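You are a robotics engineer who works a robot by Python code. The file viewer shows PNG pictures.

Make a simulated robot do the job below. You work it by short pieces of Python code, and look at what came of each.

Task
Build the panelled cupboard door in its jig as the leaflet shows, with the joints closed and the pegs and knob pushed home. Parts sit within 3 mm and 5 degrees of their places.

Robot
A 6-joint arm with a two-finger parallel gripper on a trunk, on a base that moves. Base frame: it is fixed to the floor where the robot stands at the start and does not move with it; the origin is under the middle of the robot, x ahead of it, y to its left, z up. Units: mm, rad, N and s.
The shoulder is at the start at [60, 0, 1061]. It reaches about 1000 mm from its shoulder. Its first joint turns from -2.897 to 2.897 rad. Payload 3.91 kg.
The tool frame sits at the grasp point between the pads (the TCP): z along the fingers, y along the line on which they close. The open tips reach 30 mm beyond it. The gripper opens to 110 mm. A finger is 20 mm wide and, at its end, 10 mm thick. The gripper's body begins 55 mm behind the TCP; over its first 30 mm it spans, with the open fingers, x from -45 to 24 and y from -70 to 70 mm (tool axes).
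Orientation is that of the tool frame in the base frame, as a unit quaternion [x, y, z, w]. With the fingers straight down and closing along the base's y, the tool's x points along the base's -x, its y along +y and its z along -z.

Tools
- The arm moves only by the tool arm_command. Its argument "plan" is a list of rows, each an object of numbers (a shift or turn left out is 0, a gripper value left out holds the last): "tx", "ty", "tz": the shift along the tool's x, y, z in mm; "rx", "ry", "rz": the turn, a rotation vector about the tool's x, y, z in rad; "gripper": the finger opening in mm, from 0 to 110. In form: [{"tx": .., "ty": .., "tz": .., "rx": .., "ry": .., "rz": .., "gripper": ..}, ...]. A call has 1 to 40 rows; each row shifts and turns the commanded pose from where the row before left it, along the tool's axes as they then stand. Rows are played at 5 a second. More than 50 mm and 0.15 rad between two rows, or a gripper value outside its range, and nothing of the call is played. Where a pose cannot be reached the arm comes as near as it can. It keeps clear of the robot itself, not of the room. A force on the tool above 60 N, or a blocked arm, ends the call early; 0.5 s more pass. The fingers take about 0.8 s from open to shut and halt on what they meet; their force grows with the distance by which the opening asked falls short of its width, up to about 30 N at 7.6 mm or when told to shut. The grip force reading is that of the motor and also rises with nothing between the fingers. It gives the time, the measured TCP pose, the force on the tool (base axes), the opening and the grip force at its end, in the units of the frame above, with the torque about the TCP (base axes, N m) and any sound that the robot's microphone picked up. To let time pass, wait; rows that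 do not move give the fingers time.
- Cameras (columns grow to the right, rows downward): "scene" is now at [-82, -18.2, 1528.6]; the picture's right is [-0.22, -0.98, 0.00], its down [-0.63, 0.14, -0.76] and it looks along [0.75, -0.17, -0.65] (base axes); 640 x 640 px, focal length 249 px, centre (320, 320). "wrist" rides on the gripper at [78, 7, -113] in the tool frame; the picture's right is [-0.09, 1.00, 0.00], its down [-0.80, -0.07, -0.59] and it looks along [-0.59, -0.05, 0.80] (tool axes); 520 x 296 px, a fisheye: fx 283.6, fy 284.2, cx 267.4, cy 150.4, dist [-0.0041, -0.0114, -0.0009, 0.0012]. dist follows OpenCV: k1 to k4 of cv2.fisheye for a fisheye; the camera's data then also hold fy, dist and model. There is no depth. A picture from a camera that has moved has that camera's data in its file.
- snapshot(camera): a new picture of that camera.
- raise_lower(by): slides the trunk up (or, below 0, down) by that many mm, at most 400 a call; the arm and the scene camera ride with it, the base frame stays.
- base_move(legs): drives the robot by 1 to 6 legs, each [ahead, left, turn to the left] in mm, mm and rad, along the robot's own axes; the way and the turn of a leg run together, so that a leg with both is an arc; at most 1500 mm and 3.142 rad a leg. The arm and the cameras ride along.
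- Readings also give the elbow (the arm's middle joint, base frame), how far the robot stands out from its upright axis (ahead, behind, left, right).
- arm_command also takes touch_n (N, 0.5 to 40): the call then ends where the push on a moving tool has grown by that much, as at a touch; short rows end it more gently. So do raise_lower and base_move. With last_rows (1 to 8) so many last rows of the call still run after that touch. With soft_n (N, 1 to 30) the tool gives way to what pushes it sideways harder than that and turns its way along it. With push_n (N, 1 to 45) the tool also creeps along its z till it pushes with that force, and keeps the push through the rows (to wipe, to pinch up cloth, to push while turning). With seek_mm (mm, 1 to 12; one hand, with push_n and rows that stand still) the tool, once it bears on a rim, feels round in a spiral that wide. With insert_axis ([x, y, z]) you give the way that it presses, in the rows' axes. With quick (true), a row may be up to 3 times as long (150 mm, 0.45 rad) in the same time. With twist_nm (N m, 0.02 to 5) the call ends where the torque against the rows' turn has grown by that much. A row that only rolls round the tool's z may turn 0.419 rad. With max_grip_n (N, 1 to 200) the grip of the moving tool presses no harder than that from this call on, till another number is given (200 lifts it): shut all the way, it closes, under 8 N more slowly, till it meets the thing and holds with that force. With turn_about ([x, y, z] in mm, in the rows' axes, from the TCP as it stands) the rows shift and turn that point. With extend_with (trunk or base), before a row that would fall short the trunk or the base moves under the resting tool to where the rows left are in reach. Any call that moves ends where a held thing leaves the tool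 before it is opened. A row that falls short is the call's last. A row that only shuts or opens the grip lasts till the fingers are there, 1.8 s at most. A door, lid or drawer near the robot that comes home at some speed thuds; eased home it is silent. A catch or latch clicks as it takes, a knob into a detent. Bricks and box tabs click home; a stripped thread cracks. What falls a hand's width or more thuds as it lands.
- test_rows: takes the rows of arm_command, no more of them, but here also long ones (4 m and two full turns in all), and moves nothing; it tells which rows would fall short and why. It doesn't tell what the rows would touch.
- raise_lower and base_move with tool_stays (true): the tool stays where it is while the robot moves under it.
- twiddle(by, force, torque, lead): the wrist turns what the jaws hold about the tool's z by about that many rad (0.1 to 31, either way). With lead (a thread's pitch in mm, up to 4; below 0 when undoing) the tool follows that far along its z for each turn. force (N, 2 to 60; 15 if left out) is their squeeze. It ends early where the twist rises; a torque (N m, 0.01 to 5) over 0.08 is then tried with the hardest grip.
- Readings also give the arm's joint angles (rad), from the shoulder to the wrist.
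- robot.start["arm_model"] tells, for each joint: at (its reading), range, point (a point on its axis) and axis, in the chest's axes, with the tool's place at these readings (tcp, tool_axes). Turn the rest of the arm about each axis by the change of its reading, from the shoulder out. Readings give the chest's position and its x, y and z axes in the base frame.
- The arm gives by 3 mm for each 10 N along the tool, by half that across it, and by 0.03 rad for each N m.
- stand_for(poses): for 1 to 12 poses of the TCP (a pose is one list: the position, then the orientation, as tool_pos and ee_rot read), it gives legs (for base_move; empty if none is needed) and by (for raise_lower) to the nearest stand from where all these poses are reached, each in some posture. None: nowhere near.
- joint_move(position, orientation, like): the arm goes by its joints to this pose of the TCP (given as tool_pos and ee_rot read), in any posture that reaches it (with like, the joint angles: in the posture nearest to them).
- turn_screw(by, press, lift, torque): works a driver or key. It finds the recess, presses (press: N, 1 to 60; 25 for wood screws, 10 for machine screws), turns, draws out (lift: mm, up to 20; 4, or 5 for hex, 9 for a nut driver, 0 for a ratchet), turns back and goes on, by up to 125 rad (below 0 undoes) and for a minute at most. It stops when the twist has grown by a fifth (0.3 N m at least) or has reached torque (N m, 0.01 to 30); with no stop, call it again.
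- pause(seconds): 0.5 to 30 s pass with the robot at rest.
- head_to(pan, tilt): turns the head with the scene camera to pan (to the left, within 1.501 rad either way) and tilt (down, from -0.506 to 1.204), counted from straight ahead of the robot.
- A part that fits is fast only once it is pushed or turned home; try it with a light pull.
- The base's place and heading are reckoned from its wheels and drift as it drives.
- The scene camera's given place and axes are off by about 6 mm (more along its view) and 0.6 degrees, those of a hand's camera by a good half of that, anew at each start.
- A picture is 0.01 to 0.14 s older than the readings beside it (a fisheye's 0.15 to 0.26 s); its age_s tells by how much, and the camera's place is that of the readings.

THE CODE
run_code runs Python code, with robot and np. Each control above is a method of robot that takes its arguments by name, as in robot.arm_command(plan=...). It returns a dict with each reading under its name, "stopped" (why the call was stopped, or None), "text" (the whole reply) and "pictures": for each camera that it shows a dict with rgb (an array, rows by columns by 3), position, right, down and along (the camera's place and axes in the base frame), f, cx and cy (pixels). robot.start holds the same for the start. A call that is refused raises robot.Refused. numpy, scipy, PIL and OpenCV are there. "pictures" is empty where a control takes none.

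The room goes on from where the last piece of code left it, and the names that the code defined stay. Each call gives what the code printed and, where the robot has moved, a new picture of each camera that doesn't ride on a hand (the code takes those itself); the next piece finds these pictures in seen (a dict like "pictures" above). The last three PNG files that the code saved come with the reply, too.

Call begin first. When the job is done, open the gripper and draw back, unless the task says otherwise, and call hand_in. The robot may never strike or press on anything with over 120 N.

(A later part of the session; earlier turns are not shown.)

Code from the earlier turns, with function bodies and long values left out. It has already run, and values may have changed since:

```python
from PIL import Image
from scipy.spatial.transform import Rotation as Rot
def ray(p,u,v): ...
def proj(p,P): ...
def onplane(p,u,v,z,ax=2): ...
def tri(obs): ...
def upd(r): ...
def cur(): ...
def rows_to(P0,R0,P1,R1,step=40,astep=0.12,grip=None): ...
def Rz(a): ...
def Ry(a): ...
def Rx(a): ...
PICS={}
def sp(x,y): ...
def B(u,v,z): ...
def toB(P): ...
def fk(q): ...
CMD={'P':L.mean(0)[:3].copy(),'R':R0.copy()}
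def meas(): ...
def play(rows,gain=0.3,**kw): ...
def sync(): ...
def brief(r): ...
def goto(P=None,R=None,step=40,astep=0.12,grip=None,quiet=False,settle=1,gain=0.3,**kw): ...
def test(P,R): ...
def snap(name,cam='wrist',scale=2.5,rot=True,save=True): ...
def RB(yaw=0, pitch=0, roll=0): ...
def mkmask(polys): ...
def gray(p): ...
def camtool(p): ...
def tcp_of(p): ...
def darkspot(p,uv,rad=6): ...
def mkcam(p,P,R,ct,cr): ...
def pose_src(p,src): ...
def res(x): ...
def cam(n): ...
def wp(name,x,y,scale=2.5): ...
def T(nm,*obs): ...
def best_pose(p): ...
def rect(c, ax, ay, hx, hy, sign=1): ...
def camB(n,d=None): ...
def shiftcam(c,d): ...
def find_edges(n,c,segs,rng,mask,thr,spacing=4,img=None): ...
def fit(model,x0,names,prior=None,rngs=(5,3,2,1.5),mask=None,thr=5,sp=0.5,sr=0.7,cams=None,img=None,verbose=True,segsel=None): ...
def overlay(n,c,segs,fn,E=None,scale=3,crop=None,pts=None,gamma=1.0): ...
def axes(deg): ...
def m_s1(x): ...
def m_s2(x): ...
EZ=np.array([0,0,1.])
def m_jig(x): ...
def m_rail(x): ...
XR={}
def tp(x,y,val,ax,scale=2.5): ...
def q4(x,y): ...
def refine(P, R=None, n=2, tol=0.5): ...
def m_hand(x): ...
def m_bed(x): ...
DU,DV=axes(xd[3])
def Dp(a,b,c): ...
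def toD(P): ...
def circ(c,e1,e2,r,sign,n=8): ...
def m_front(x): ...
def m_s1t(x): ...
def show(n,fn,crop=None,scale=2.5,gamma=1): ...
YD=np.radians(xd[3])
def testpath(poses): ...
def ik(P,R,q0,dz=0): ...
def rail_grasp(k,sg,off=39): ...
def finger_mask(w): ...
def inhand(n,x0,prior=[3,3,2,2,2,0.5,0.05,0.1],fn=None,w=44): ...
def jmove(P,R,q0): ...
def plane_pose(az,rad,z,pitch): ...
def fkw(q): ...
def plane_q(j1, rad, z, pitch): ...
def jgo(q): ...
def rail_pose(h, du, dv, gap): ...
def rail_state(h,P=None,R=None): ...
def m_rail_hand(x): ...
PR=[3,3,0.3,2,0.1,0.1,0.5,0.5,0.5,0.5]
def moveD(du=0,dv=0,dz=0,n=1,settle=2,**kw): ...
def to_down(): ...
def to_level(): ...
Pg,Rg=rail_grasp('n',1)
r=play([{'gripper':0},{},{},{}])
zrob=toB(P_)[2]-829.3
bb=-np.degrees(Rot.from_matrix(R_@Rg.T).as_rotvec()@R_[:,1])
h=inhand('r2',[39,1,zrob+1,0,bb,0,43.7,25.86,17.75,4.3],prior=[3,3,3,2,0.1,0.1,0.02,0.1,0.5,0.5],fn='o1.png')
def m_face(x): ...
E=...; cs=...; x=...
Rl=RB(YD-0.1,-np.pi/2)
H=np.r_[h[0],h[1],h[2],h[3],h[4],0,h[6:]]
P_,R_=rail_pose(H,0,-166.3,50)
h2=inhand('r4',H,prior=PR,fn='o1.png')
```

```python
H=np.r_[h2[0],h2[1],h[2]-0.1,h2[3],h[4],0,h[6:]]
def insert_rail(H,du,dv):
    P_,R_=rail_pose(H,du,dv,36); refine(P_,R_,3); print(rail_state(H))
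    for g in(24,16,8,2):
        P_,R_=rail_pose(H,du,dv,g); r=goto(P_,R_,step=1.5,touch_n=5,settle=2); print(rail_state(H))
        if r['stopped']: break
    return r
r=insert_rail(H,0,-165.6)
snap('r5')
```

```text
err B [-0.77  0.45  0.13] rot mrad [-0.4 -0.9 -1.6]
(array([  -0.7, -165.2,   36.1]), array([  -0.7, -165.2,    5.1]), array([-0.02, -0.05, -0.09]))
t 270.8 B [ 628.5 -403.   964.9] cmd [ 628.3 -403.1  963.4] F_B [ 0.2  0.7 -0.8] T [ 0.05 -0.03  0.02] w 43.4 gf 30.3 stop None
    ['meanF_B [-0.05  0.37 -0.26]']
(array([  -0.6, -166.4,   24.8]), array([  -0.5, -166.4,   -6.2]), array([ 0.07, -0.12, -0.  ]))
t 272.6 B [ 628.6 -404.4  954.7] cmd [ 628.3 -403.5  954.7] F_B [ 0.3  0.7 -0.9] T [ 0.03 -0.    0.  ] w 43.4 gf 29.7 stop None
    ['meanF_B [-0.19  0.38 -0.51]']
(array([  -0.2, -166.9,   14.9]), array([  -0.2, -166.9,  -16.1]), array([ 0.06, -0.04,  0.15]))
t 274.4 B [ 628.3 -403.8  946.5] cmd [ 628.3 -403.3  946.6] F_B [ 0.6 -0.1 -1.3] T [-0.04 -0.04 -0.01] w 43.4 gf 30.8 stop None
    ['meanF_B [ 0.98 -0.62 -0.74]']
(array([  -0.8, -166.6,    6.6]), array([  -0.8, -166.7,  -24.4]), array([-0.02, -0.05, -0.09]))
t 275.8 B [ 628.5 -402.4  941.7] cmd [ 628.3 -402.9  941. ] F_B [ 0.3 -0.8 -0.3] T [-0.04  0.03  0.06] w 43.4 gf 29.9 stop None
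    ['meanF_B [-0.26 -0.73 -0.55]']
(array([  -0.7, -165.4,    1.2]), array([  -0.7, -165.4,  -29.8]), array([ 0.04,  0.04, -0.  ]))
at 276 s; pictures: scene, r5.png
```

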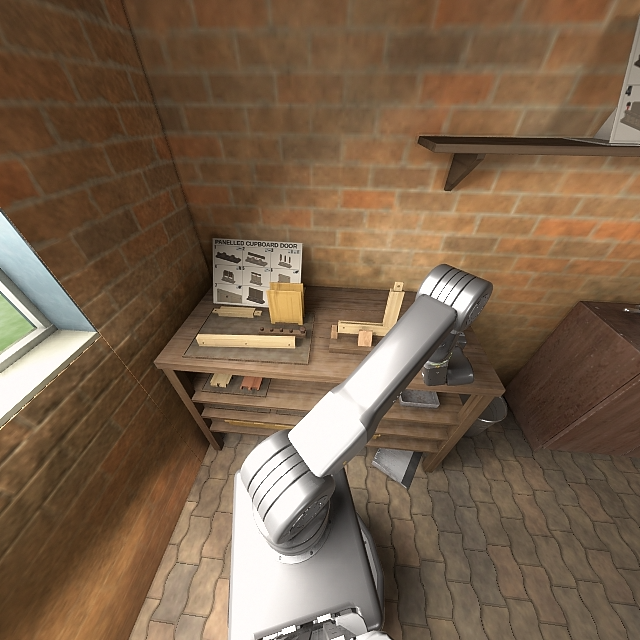

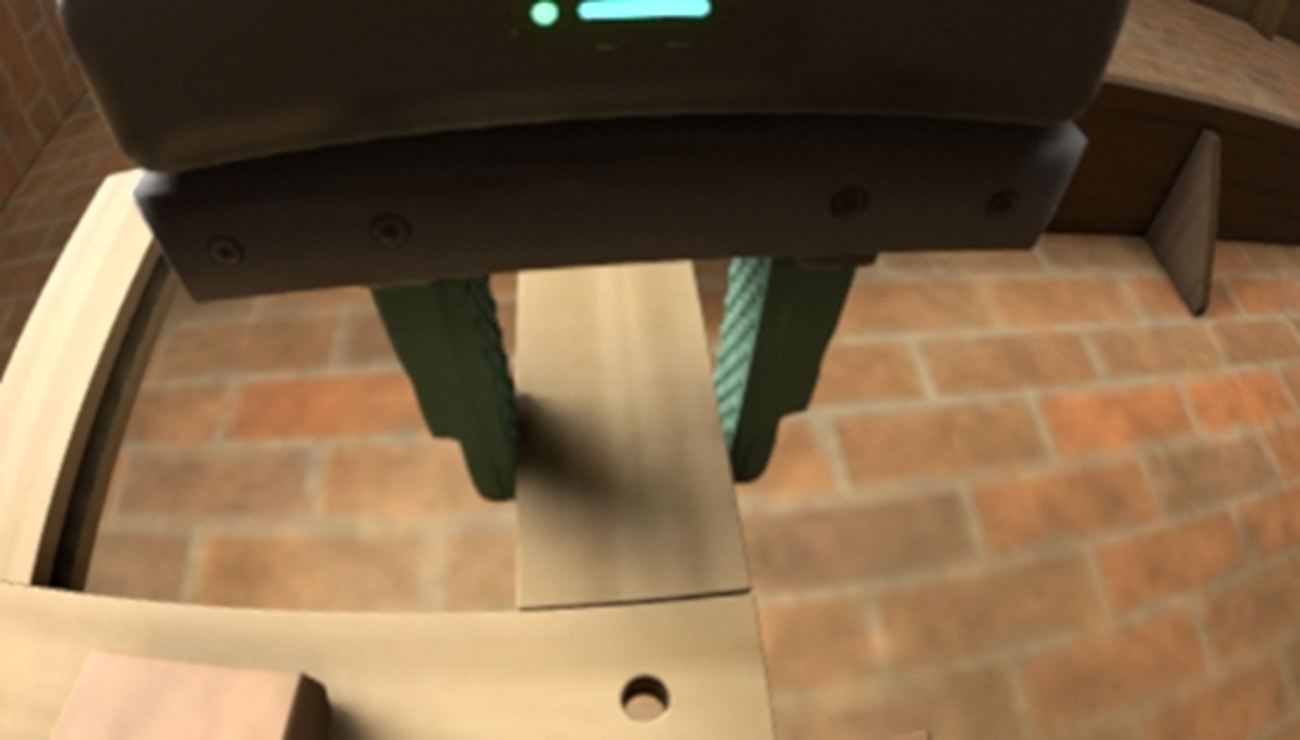

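```python
def press_release(H):
    tot=0
    for i in range(10):
        r=moveD(0,0,-1.2); tot+=1.2; print(toB(r['mean force']).round(1),rail_state(H)[0])
        if r['mean force'][2]>19: break
    snap('r6')
    r=moveD(0,0,tot-2.2,n=3); brief(r)
    r=play([{'gripper':62},{},{},{}],gain=0); brief(r)
    r=moveD(-60,0,10,n=4); brief(r)
    r=play([{'gripper':110},{},{},{}]); snap('r8')
press_release(H)
r=moveD(-20,0,100,n=4)
to_down()
goto(B(560,300,1100),RB(0.8),quiet=True)
Pg,Rg=rail_grasp('f',-1)
print(toB(Pg))
goto(B(660,400,1040),RB(np.pi/2),grip=52,quiet=True)
goto(B(680,400,900),RB(np.pi/2),quiet=True)
snap('r0')
```

```text
[ 0.  -0.7 -0.7] [  -0.7 -165.4    1.3]
[-0.3 -0.7  3.1] [  -1.2 -165.7    0.7]
[-1.1 -0.9  7.1] [  -0.9 -165.     0.9]
[-2.6  2.6  9.6] [  -1.  -165.4    1. ]
[-2.6  4.6 12.1] [  -0.3 -165.3    0.3]
[-2.1  4.6 14.1] [   0.6 -165.2    0.7]
[-1.8  4.2 16.3] [   0.8 -165.5    0.7]
[-1.4  4.3 19.8] [   0.9 -165.6    0.6]
t 283.5 B [ 628.9 -402.8  940.2] cmd [ 628.3 -402.9  938.8] F_B [1.4 0.7 3. ] T [ 0.07 -0.1  -0.01] w 43.4 gf 30.2 stop None
    ['meanF_B [0.94 0.84 2.13]']
t 284.9 B [ 628.6 -402.5  939.6] cmd [ 628.3 -402.9  938.8] F_B [-0.3  0.9  1.4] T [ 0.01  0.03 -0.01] w 62.0 gf 0.0 stop None
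    ['meanF_B [ 0.54 -0.11  0.57]']
t 286.3 B [ 568.  -404.7  949.5] cmd [ 568.3 -403.5  948.8] F_B [-0.7  0.7  0. ] T [-0.02  0.03  0.04] w 62.0 gf 0.0 stop None
    ['meanF_B [-0.24  0.02 -0.26]']
[ 566.6 -113.6 1170.3] [0.452, 0.25, 0.0, 1.894, -0.04, -0.148, 0.038] None
[ 566.4 -113.7 1170.3] [0.45, 0.284, 0.0, 1.566, 0.0, 0.691, 0.0] None
[ 565.6 -112.4 1170.6] [0.45, 0.511, 0.0, 1.157, 0.003, 1.471, 0.0] None
[763.381 376.793 839.   ]
at 304 s; pictures: scene, r6.png, r8.png, r0.png
```

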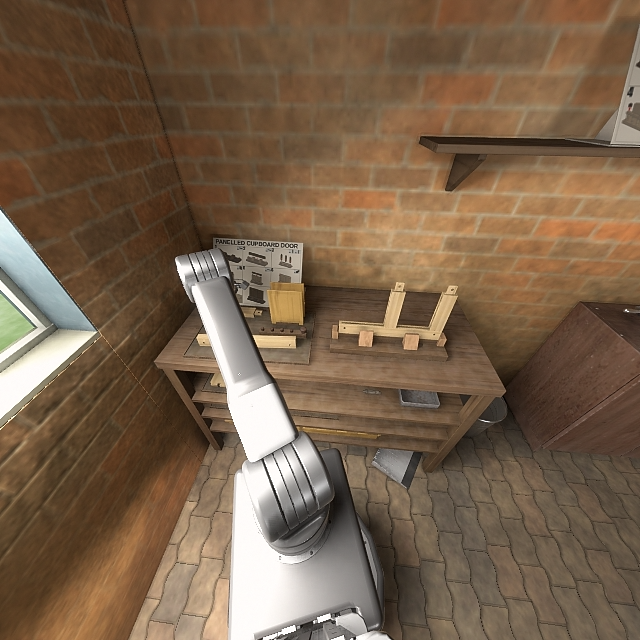

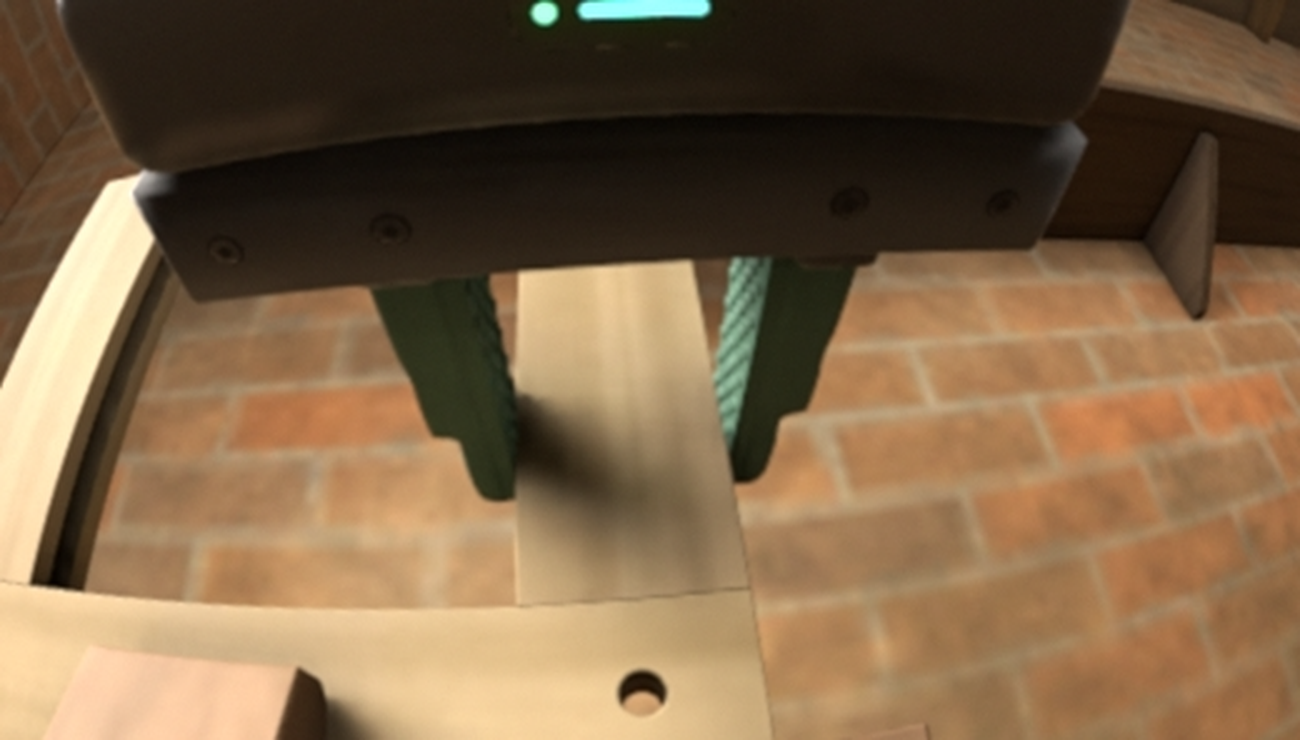

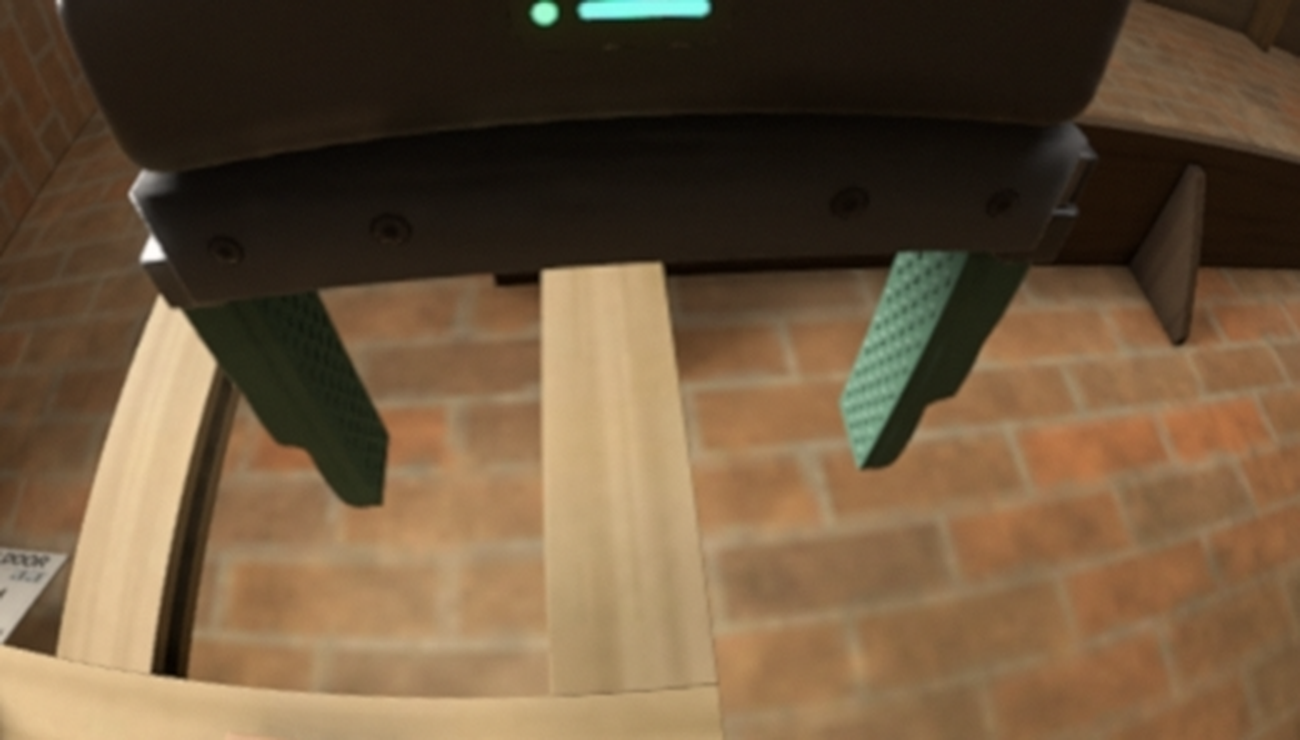

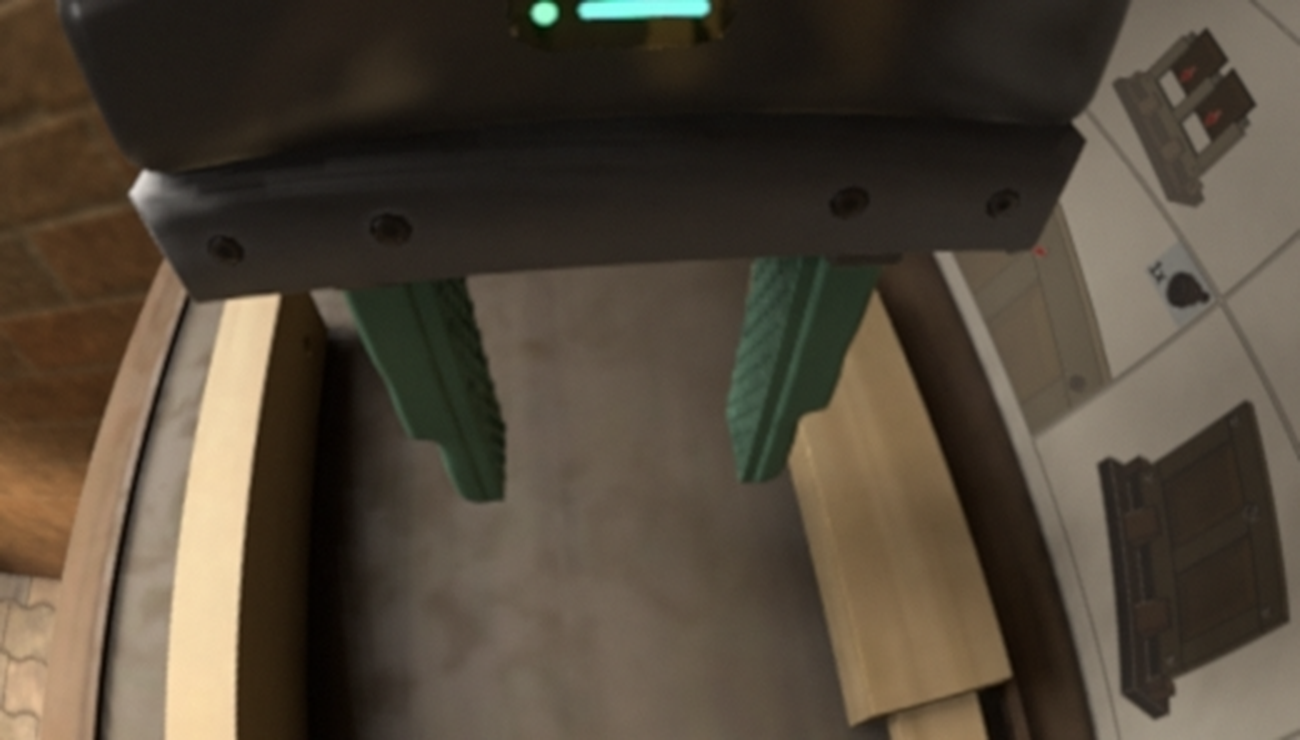

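```python
T('rim corner',('b6',786,313),('b7',946,548))
T('front panel TL',('a1',990,448),('b4',1133,27),('b7',64,671))
T('front panel TR',('a1',1233,398),('j1',25,163),('s1',48,206))
T('back panel TR',('a1',1176,297),('j1',72,85))
T('front BL',('a1',856,615),('a3',560,355),('c1',476,305))
T('front BR',('a3',783,332),('c1',762,281),('j1',188,371))
print(toB(onplane(*wp('a1',833,524),807)),toB(onplane(*wp('a1',856,615),807)))
show('b1','o1.png',(300,260,600,740),6,0.6)
snap('sc','scene',save=False); Image.fromarray(PICS['sc']['rgb']).crop((190,240,340,370)).resize((1200,1040),Image.BICUBIC).save('o2.png')
```

```text
rim corner [788.8 536.4 818.2] [1.4, 1.4]
front panel TL [714.3 248.8 981.1] [1.7, 1.1, 1.0]
front panel TR [720.5 107.3 979.6] [1.3, 1.2, 1.8]
back panel TR [777.1 110.2 979.6] [0.4, 0.4]
front BL [712.9 244.8 806.7] [0.9, 2.5, 1.7]
front BR [717.8 108.  807.3] [1.5, 1.6, 0.8]
[767.35  247.474 807.   ] [712.729 245.888 807.   ]
at 304 s; pictures: o1.png, o2.png
```

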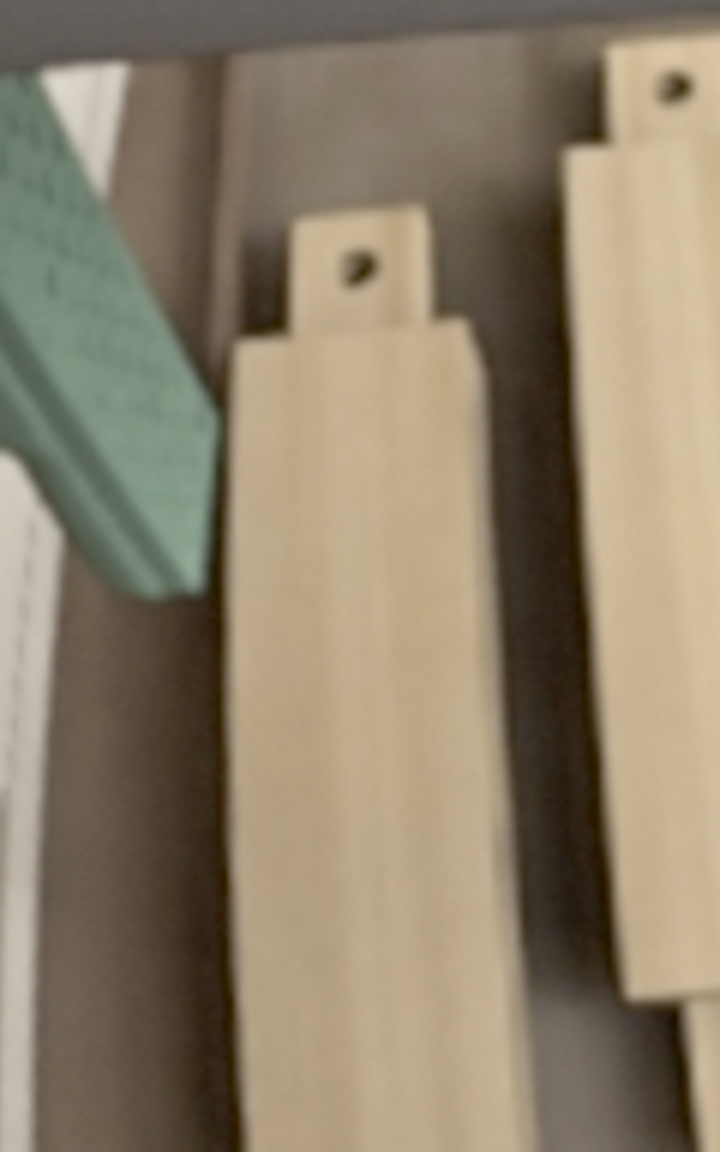

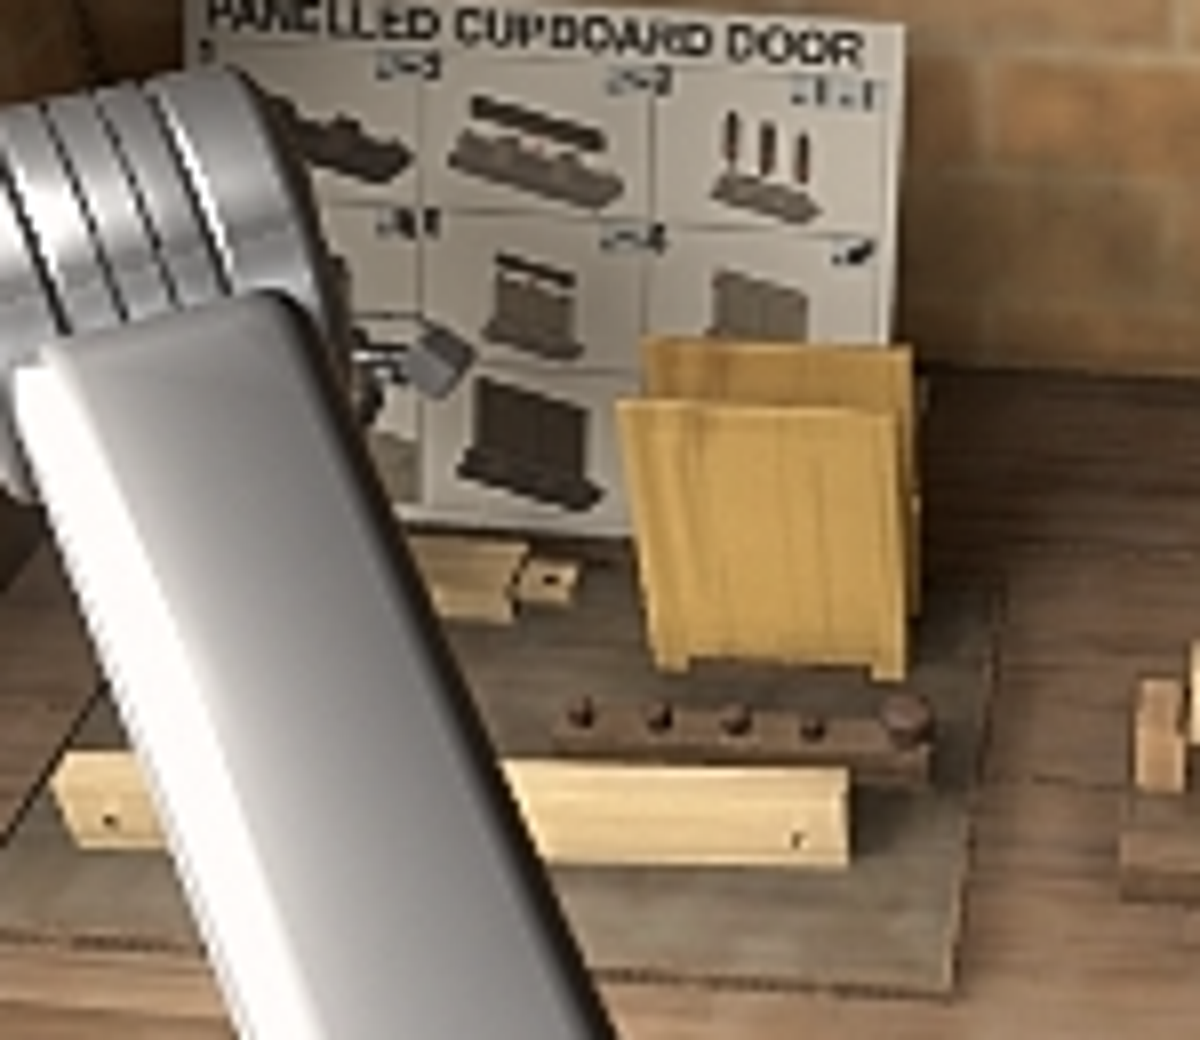

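```python
Pg,Rg=rail_grasp('f',-1,off=30)
testpath([(Pg+[0,0,35],Rg),(Pg+[0,0,8],Rg)])
goto(B(720,392,885),Rg,quiet=True)
r=goto(Pg+[0,0,35],Rg,step=20,touch_n=5)
refine(Pg+[0,0,30],Rg,2)
snap('r1',save=False)
x,cs,E=fit(m_rail,XR['f'],['r1'],prior=[5,5,0.3,1,0.1,0.3,0.3,1,0.3],mask=finger_mask(52),sp=0.01,sr=0.01,rngs=(4,2,1.5))
print(XR['f'])
show('r1','o1.png',gamma=0.7)
```

```text
2 would fall short: row 1, 2 (row 1: joint 3 at its end (1 is at the shoulder); short by 5.0 mm and 0.0 rad; no clear posture reaches the last pose from here; it does with the base 100.0 mm ahead and 0.0 to the left; it does with the tool turned by [-0.157, -0.506, 0.0] rad about the base axes; with extend_with the robot looks for a place from which the rows are in reach)
t 307.0 B [759.2 384.4 874.2] cmd [759.2 384.4 874.2] F_B [-0.5  0.   0.3] T [0.03 0.05 0.01] w 51.6 gf 0.0 stop None
    ['out of reach, approached as far as the arm can: row 3 (row 3: joint 3 at its end (1 is at the shoulder); short by 4.0 mm and 0.0 rad)']
t 307.5 B [760.1 386.3 871.5] cmd [760.1 386.3 871.5] F_B [1.1 0.4 0.2] T [-0.02 -0.03  0.  ] w 51.6 gf 0.0 stop None
    ['out of reach, approached as far as the arm can: row 1 (row 1: joint 3 at its end (1 is at the shoulder); short by 5.0 mm and 0.0 rad)']
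t 307.9 B [760.7 386.  871.2] cmd [760.7 386.  871.2] F_B [-0.2 -0.6 -0.1] T [-0.02 -0.03 -0.01] w 51.6 gf 0.1 stop None
    ['out of reach, approached as far as the arm can: row 1 (row 1: joint 3 at its end (1 is at the shoulder); short by 4.0 mm and 0.0 rad)']
err B [-2.59  0.54  1.96] rot mrad [0. 0. 0.]
x [760.49 416.63 829.33   1.61 158.14  43.69 221.08  26.66 820.76] 
sd [0.07 0.11 0.29 0.08 0.1  0.12 0.3  0.54 0.3 ] n 81 med 0.17 D [0. 0. 0. 0. 0. 0.]
[761.158 415.742 829.452   1.797 158.136  44.154 221.08   27.918 820.78 ]
at 308 s; pictures: scene, o1.png
```

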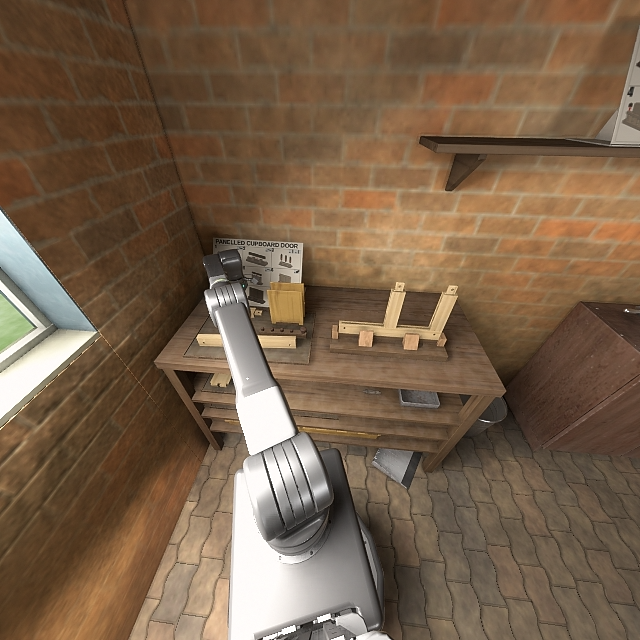

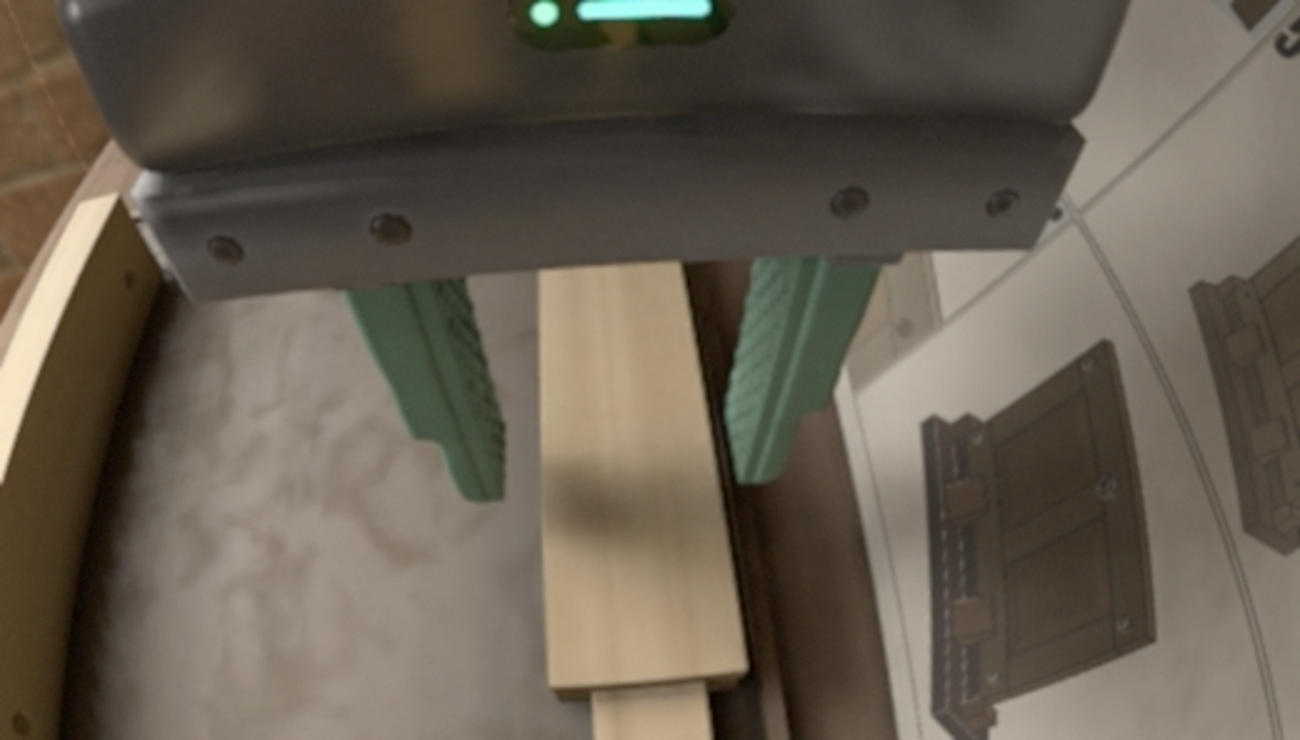

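```python
Pg,Rg=rail_grasp('f',-1,off=37)
goto(Pg+B(-0.8,0,28),Rg,step=5,touch_n=4)
r=goto(Pg+B(-0.8,0,10),Rg,step=3,touch_n=3,settle=2)
snap('r1',gamma=0.7) if False else snap('r1')
```

```text
t 309.2 B [763.9 376.9 864.7] cmd [762.9 378.2 866.3] F_B [-0.5 -0.4 -0.1] T [-0.02  0.02 -0.01] w 51.6 gf 0.0 stop None
t 311.0 B [764.5 377.7 848. ] cmd [763.1 378.5 848.7] F_B [ 0.2 -0.3  0.6] T [ 0.02 -0.03 -0.03] w 51.6 gf 0.0 stop None
    ['meanF_B [-0.08 -0.02  0.01]']
at 312 s; pictures: scene, r1.png
```

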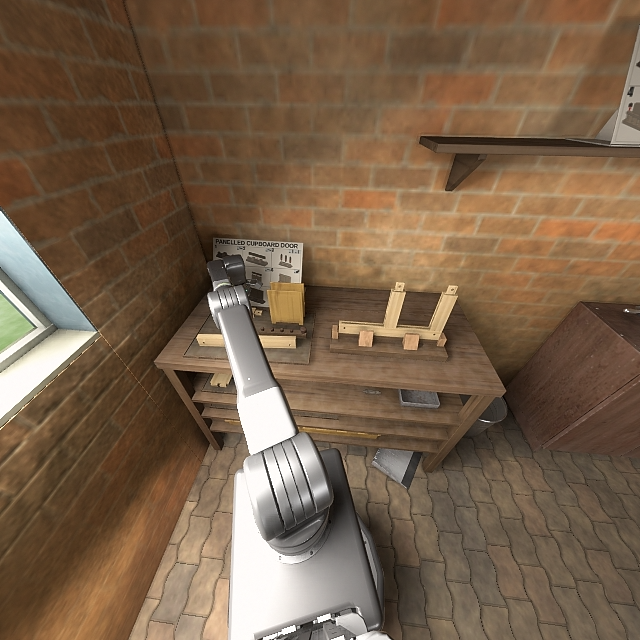

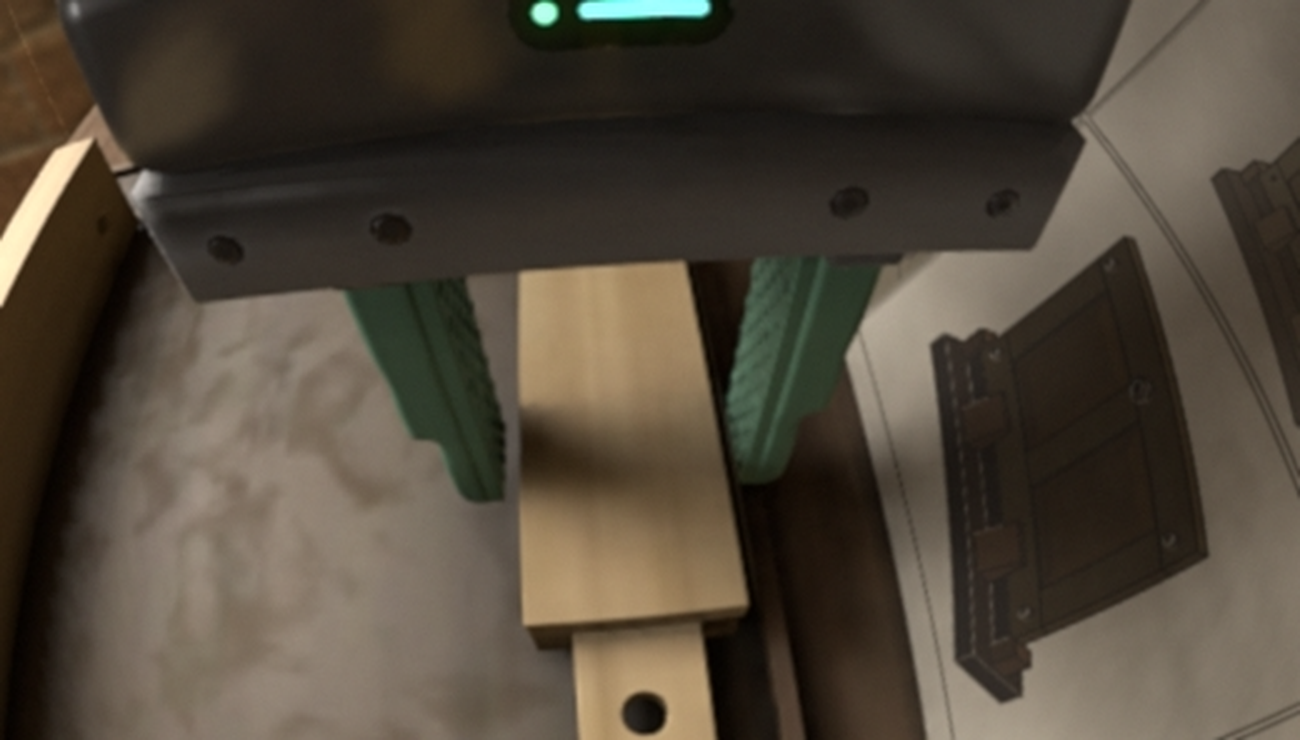

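```python
r=play([{'gripper':0},{},{},{}]); brief(r)
Pz=CMD['P'].copy()
goto(Pz+[0,0,6],step=3,settle=3)
snap('r2')
goto(Pz+B(-75,15,6),step=12,settle=2,touch_n=5)
goto(Pz+B(-75,15,-1),step=1.5,settle=2,touch_n=3)
r=play([{'gripper':54},{},{},{}]); brief(r)
goto(CMD['P']+[0,0,25],step=10,quiet=True)
snap('r1',save=False)
x0=XR['f'].copy(); x0[0]+=-75; x0[1]+=15
x,cs,E=fit(m_rail,x0,['r1'],prior=[5,5,0.3,2,0.1,0.3,0.3,1,0.3],mask=finger_mask(54),sp=0.01,sr=0.01,rngs=(6,3,2,1.5))
overlay('r1',cs['r1'],m_rail(x),'o1.png',E['r1'],scale=2.5)
```

```text
t 312.7 B [764.4 377.5 847.8] cmd [763.5 378.2 848.4] F_B [0.9 0.5 0.2] T [-0.01  0.01  0.  ] w 42.8 gf 30.3 stop None
    ['meanF_B [-0.03  0.08  0.01]']
t 313.8 B [763.2 377.7 855.4] cmd [763.4 378.  854.7] F_B [ 0.   0.5 -0.9] T [0.01 0.04 0.01] w 42.8 gf 30.3 stop None
    ['meanF_B [ 0.01  0.17 -0.52]']
t 317.9 B [687.3 392.4 854.3] cmd [688.1 392.9 854.4] F_B [-0.2 -0.3 -0.4] T [-0.04 -0.03  0.  ] w 42.8 gf 29.7 stop None
    ['meanF_B [ 0.14  0.49 -0.83]']
t 319.6 B [689.  393.3 846.7] cmd [688.6 393.2 847.2] F_B [0.1 0.3 0. ] T [-0.01 -0.    0.  ] w 42.8 gf 29.9 stop None
    ['meanF_B [-0.09  0.13 -0.19]']
t 320.8 B [690.7 393.7 847.5] cmd [689.3 393.3 847.3] F_B [-1.1 -0.6  0.2] T [-0.02  0.    0.04] w 54.2 gf 0.1 stop None
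    ['meanF_B [-0.06 -0.23  0.  ]']
x [686.47 431.58 829.28   1.93 158.14  43.55 221.08  26.09 820.76] 
sd [0.07 0.12 0.29 0.07 0.1  0.13 0.3  0.21 0.3 ] n 83 med 0.15 D [0. 0. 0. 0. 0. 0.]
at 322 s; pictures: scene, r2.png, o1.png
```

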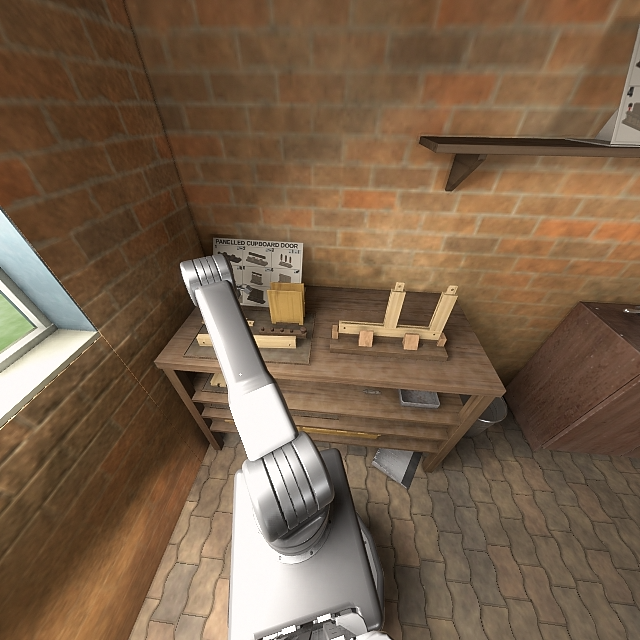

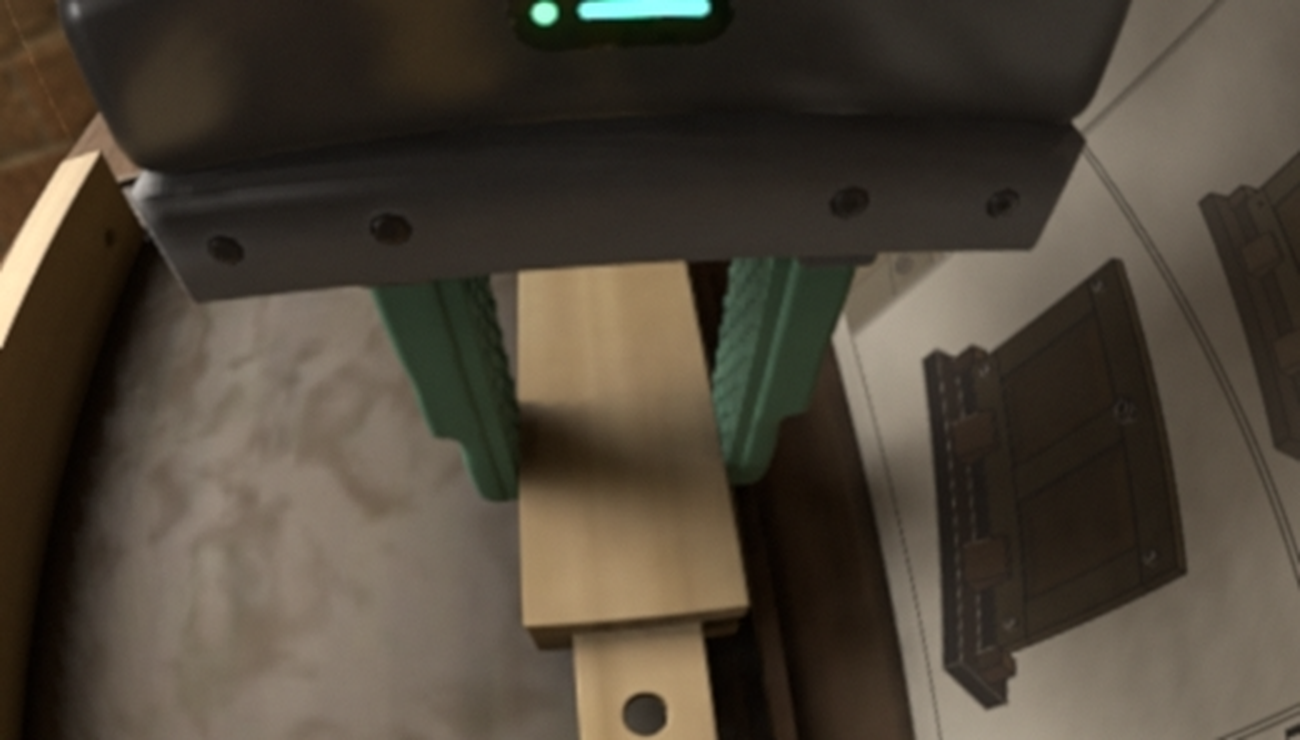

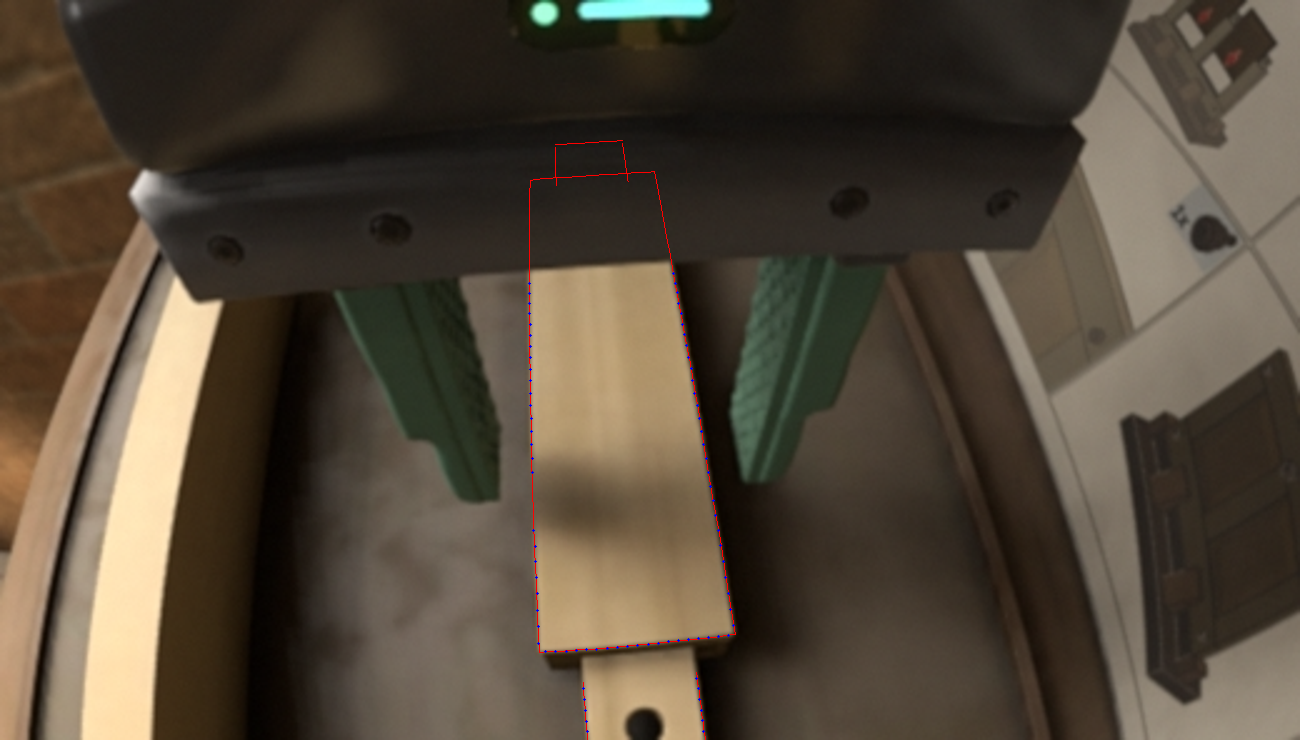

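```python
XR['f']=x.copy()
Pg,Rg=rail_grasp('f',-1)
r=goto(Pg+[0,0,0.7],Rg,step=8,touch_n=5)
r=play([{'gripper':0},{},{},{}]); brief(r)
snap('r2',save=False); P_,R_=best_pose(PICS['r2']); print(toB(P_),toB(Rot.from_matrix(R_@Rg.T).as_rotvec())*1000)
zrob=toB(P_)[2]-829.3; bb=-np.degrees(Rot.from_matrix(R_@Rg.T).as_rotvec()@R_[:,1]); print('z by pose',zrob,'b',bb)
h=inhand('r2',[39,1,zrob+1,0,bb,0,43.7,25.86,17.75,4.3],prior=[3,3,3,2,0.1,0.1,0.02,0.1,0.5,0.5])
goto(CMD['P']+[0,0,15],step=8,settle=3)
goto(B(630,420,950),step=30,quiet=True)
goto(B(560,400,1100),RB(np.pi/2),quiet=True)
goto(B(520,200,1190),RB(0.3),quiet=True)
to_level()
H=np.r_[h[0],h[1],h[2],h[3],h[4],0,h[6:]]
P_,R_=rail_pose(H,0,167.7,230); goto(P_,R_,quiet=True)
P_,R_=rail_pose(H,0,167.7,50); goto(P_,R_,step=20,touch_n=6)
snap('r4',save=False); h2=inhand('r4',H,prior=PR,fn='o1.png')
```

```text
t 324.5 B [689.5 394.  838.1] cmd [689.  393.  839.2] F_B [-0.3  0.6  0.8] T [-0.01 -0.    0.01] w 54.2 gf 0.1 stop None
t 325.8 B [689.  393.9 838.1] cmd [689.  393.3 838.9] F_B [-0.5  0.3  0.5] T [0.02 0.02 0.03] w 43.5 gf 29.3 stop None
    ['meanF_B [-0.19 -0.18  0.01]']
[689.043 394.361 838.494] [2.355 3.908 0.896]
z by pose 9.194094840202638 b 0.1424086610274115
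x [40.83  1.44 10.91  0.17  0.14  0.01 43.7  25.88 17.83  4.34] 
sd [0.12 0.07 0.31 0.08 0.1  0.1  0.02 0.08 0.12 0.06] n 99 med 0.16 D [0. 0. 0. 0. 0. 0.]
t 327.4 B [689.  392.5 853.3] cmd [689.  393.1 853.7] F_B [ 0.   0.2 -0.7] T [-0.    0.01  0.02] w 43.5 gf 29.8 stop None
    ['meanF_B [ 0.37 -0.1  -0.85]']
[ 565.  -113.5 1200.1] [0.449, 0.232, 0.0, 1.58, -0.009, 0.628, 0.01] None
[ 565.5 -113.7 1200.1] [0.449, 0.225, 0.0, 1.918, 0.003, -0.304, -0.002] None
[ 565.9 -113.9 1199.9] [0.45, 0.314, 0.0, 2.004, 0.0, -0.728, 0.0] None
t 349.6 B [627.8 -68.6 991. ] cmd [626.9 -69.4 990.5] F_B [ 0.5  0.6 -1. ] T [-0.01  0.03  0.01] w 43.5 gf 30.1 stop None
x [40.74  1.55 10.95  0.15  0.13  0.01 43.43 25.63 17.95  4.55] 
sd [0.11 0.07 0.29 0.08 0.1  0.1  0.17 0.2  0.12 0.06] n 96 med 0.23 D [0. 0. 0. 0. 0. 0.]
at 350 s; pictures: scene, o1.png
```

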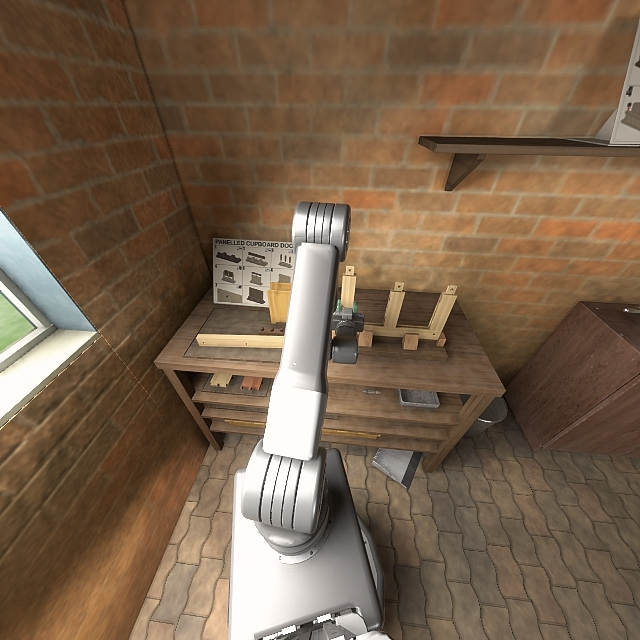

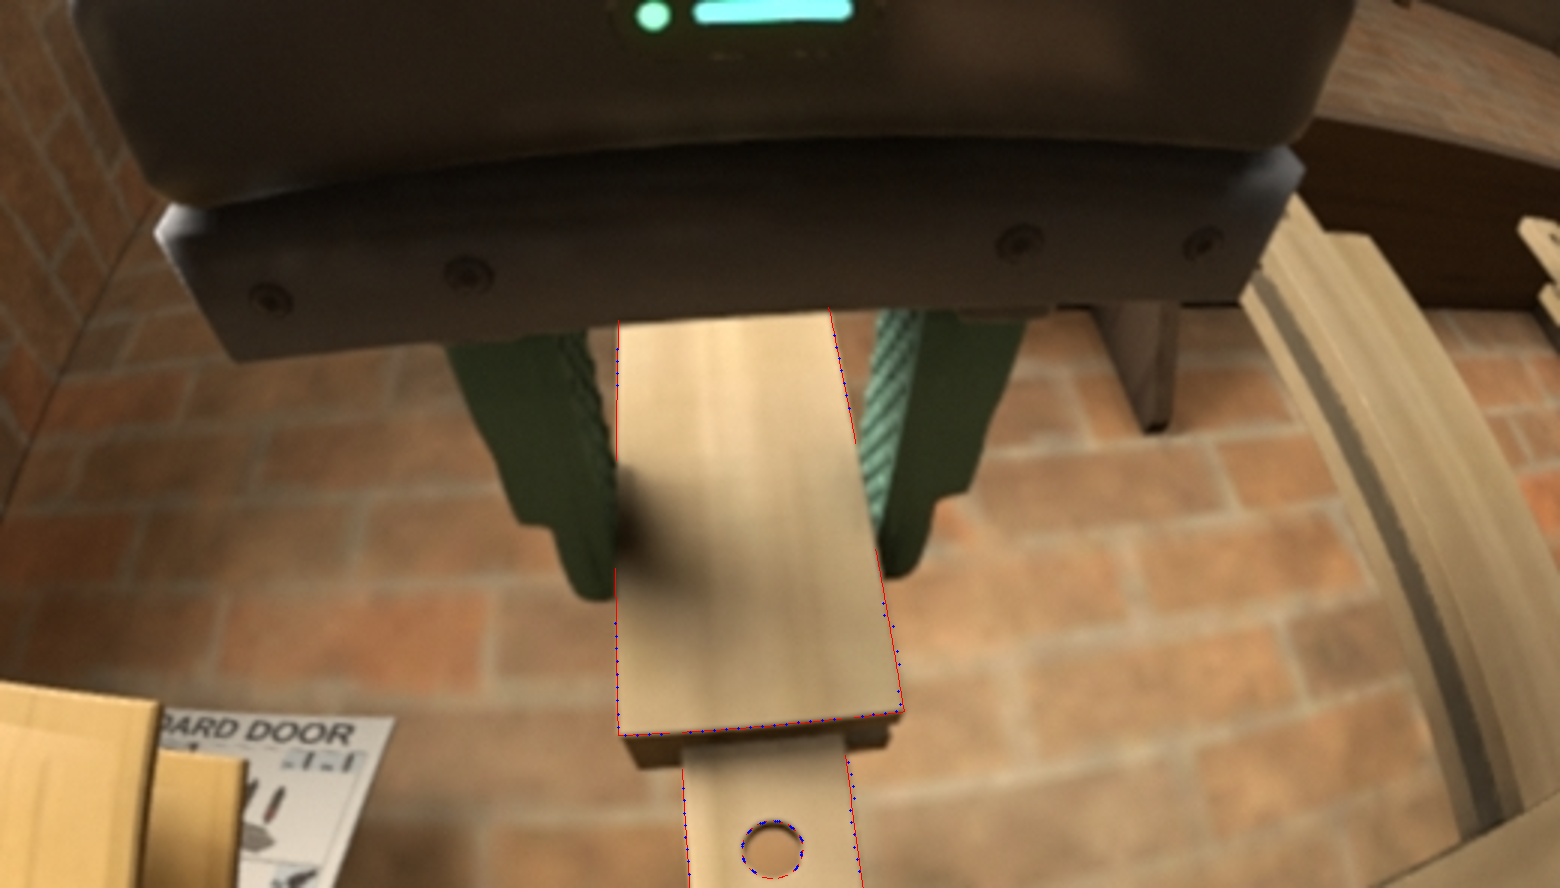

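```python
H=np.r_[h2[0],h2[1],h[2]-0.2,h2[3],h[4],0,h[6:]]
r=insert_rail(H,0,167.6)
snap('r5')
```

```text
err B [ 0.48  0.24 -0.12] rot mrad [-7.4 -6.3 -3. ]
(array([  0.7, 167.5,  36. ]), array([  0.9, 167.2,   5. ]), array([-0.42, -0.36, -0.17]))
t 354.3 B [625.8 -71.  966.5] cmd [625.8 -71.  966.5] F_B [ 0.3 -0.1  0.7] T [-0.01  0.01  0.  ] w 43.5 gf 30.0 stop stopped in row 9: the force on the tool changed by as much as was asked; the commanded pose now lies on the row's line, as far along as the tool got
    ["stopped in row 9: the force on the tool changed by as much as was asked; the commanded pose now lies on the row's line, as far along as the tool got"]
(array([ -0.7, 166.3,  25.5]), array([ -0.6, 166.3,  -5.5]), array([ 0.04, -0.2 ,  0.32]))
at 355 s; pictures: scene, r5.png
```

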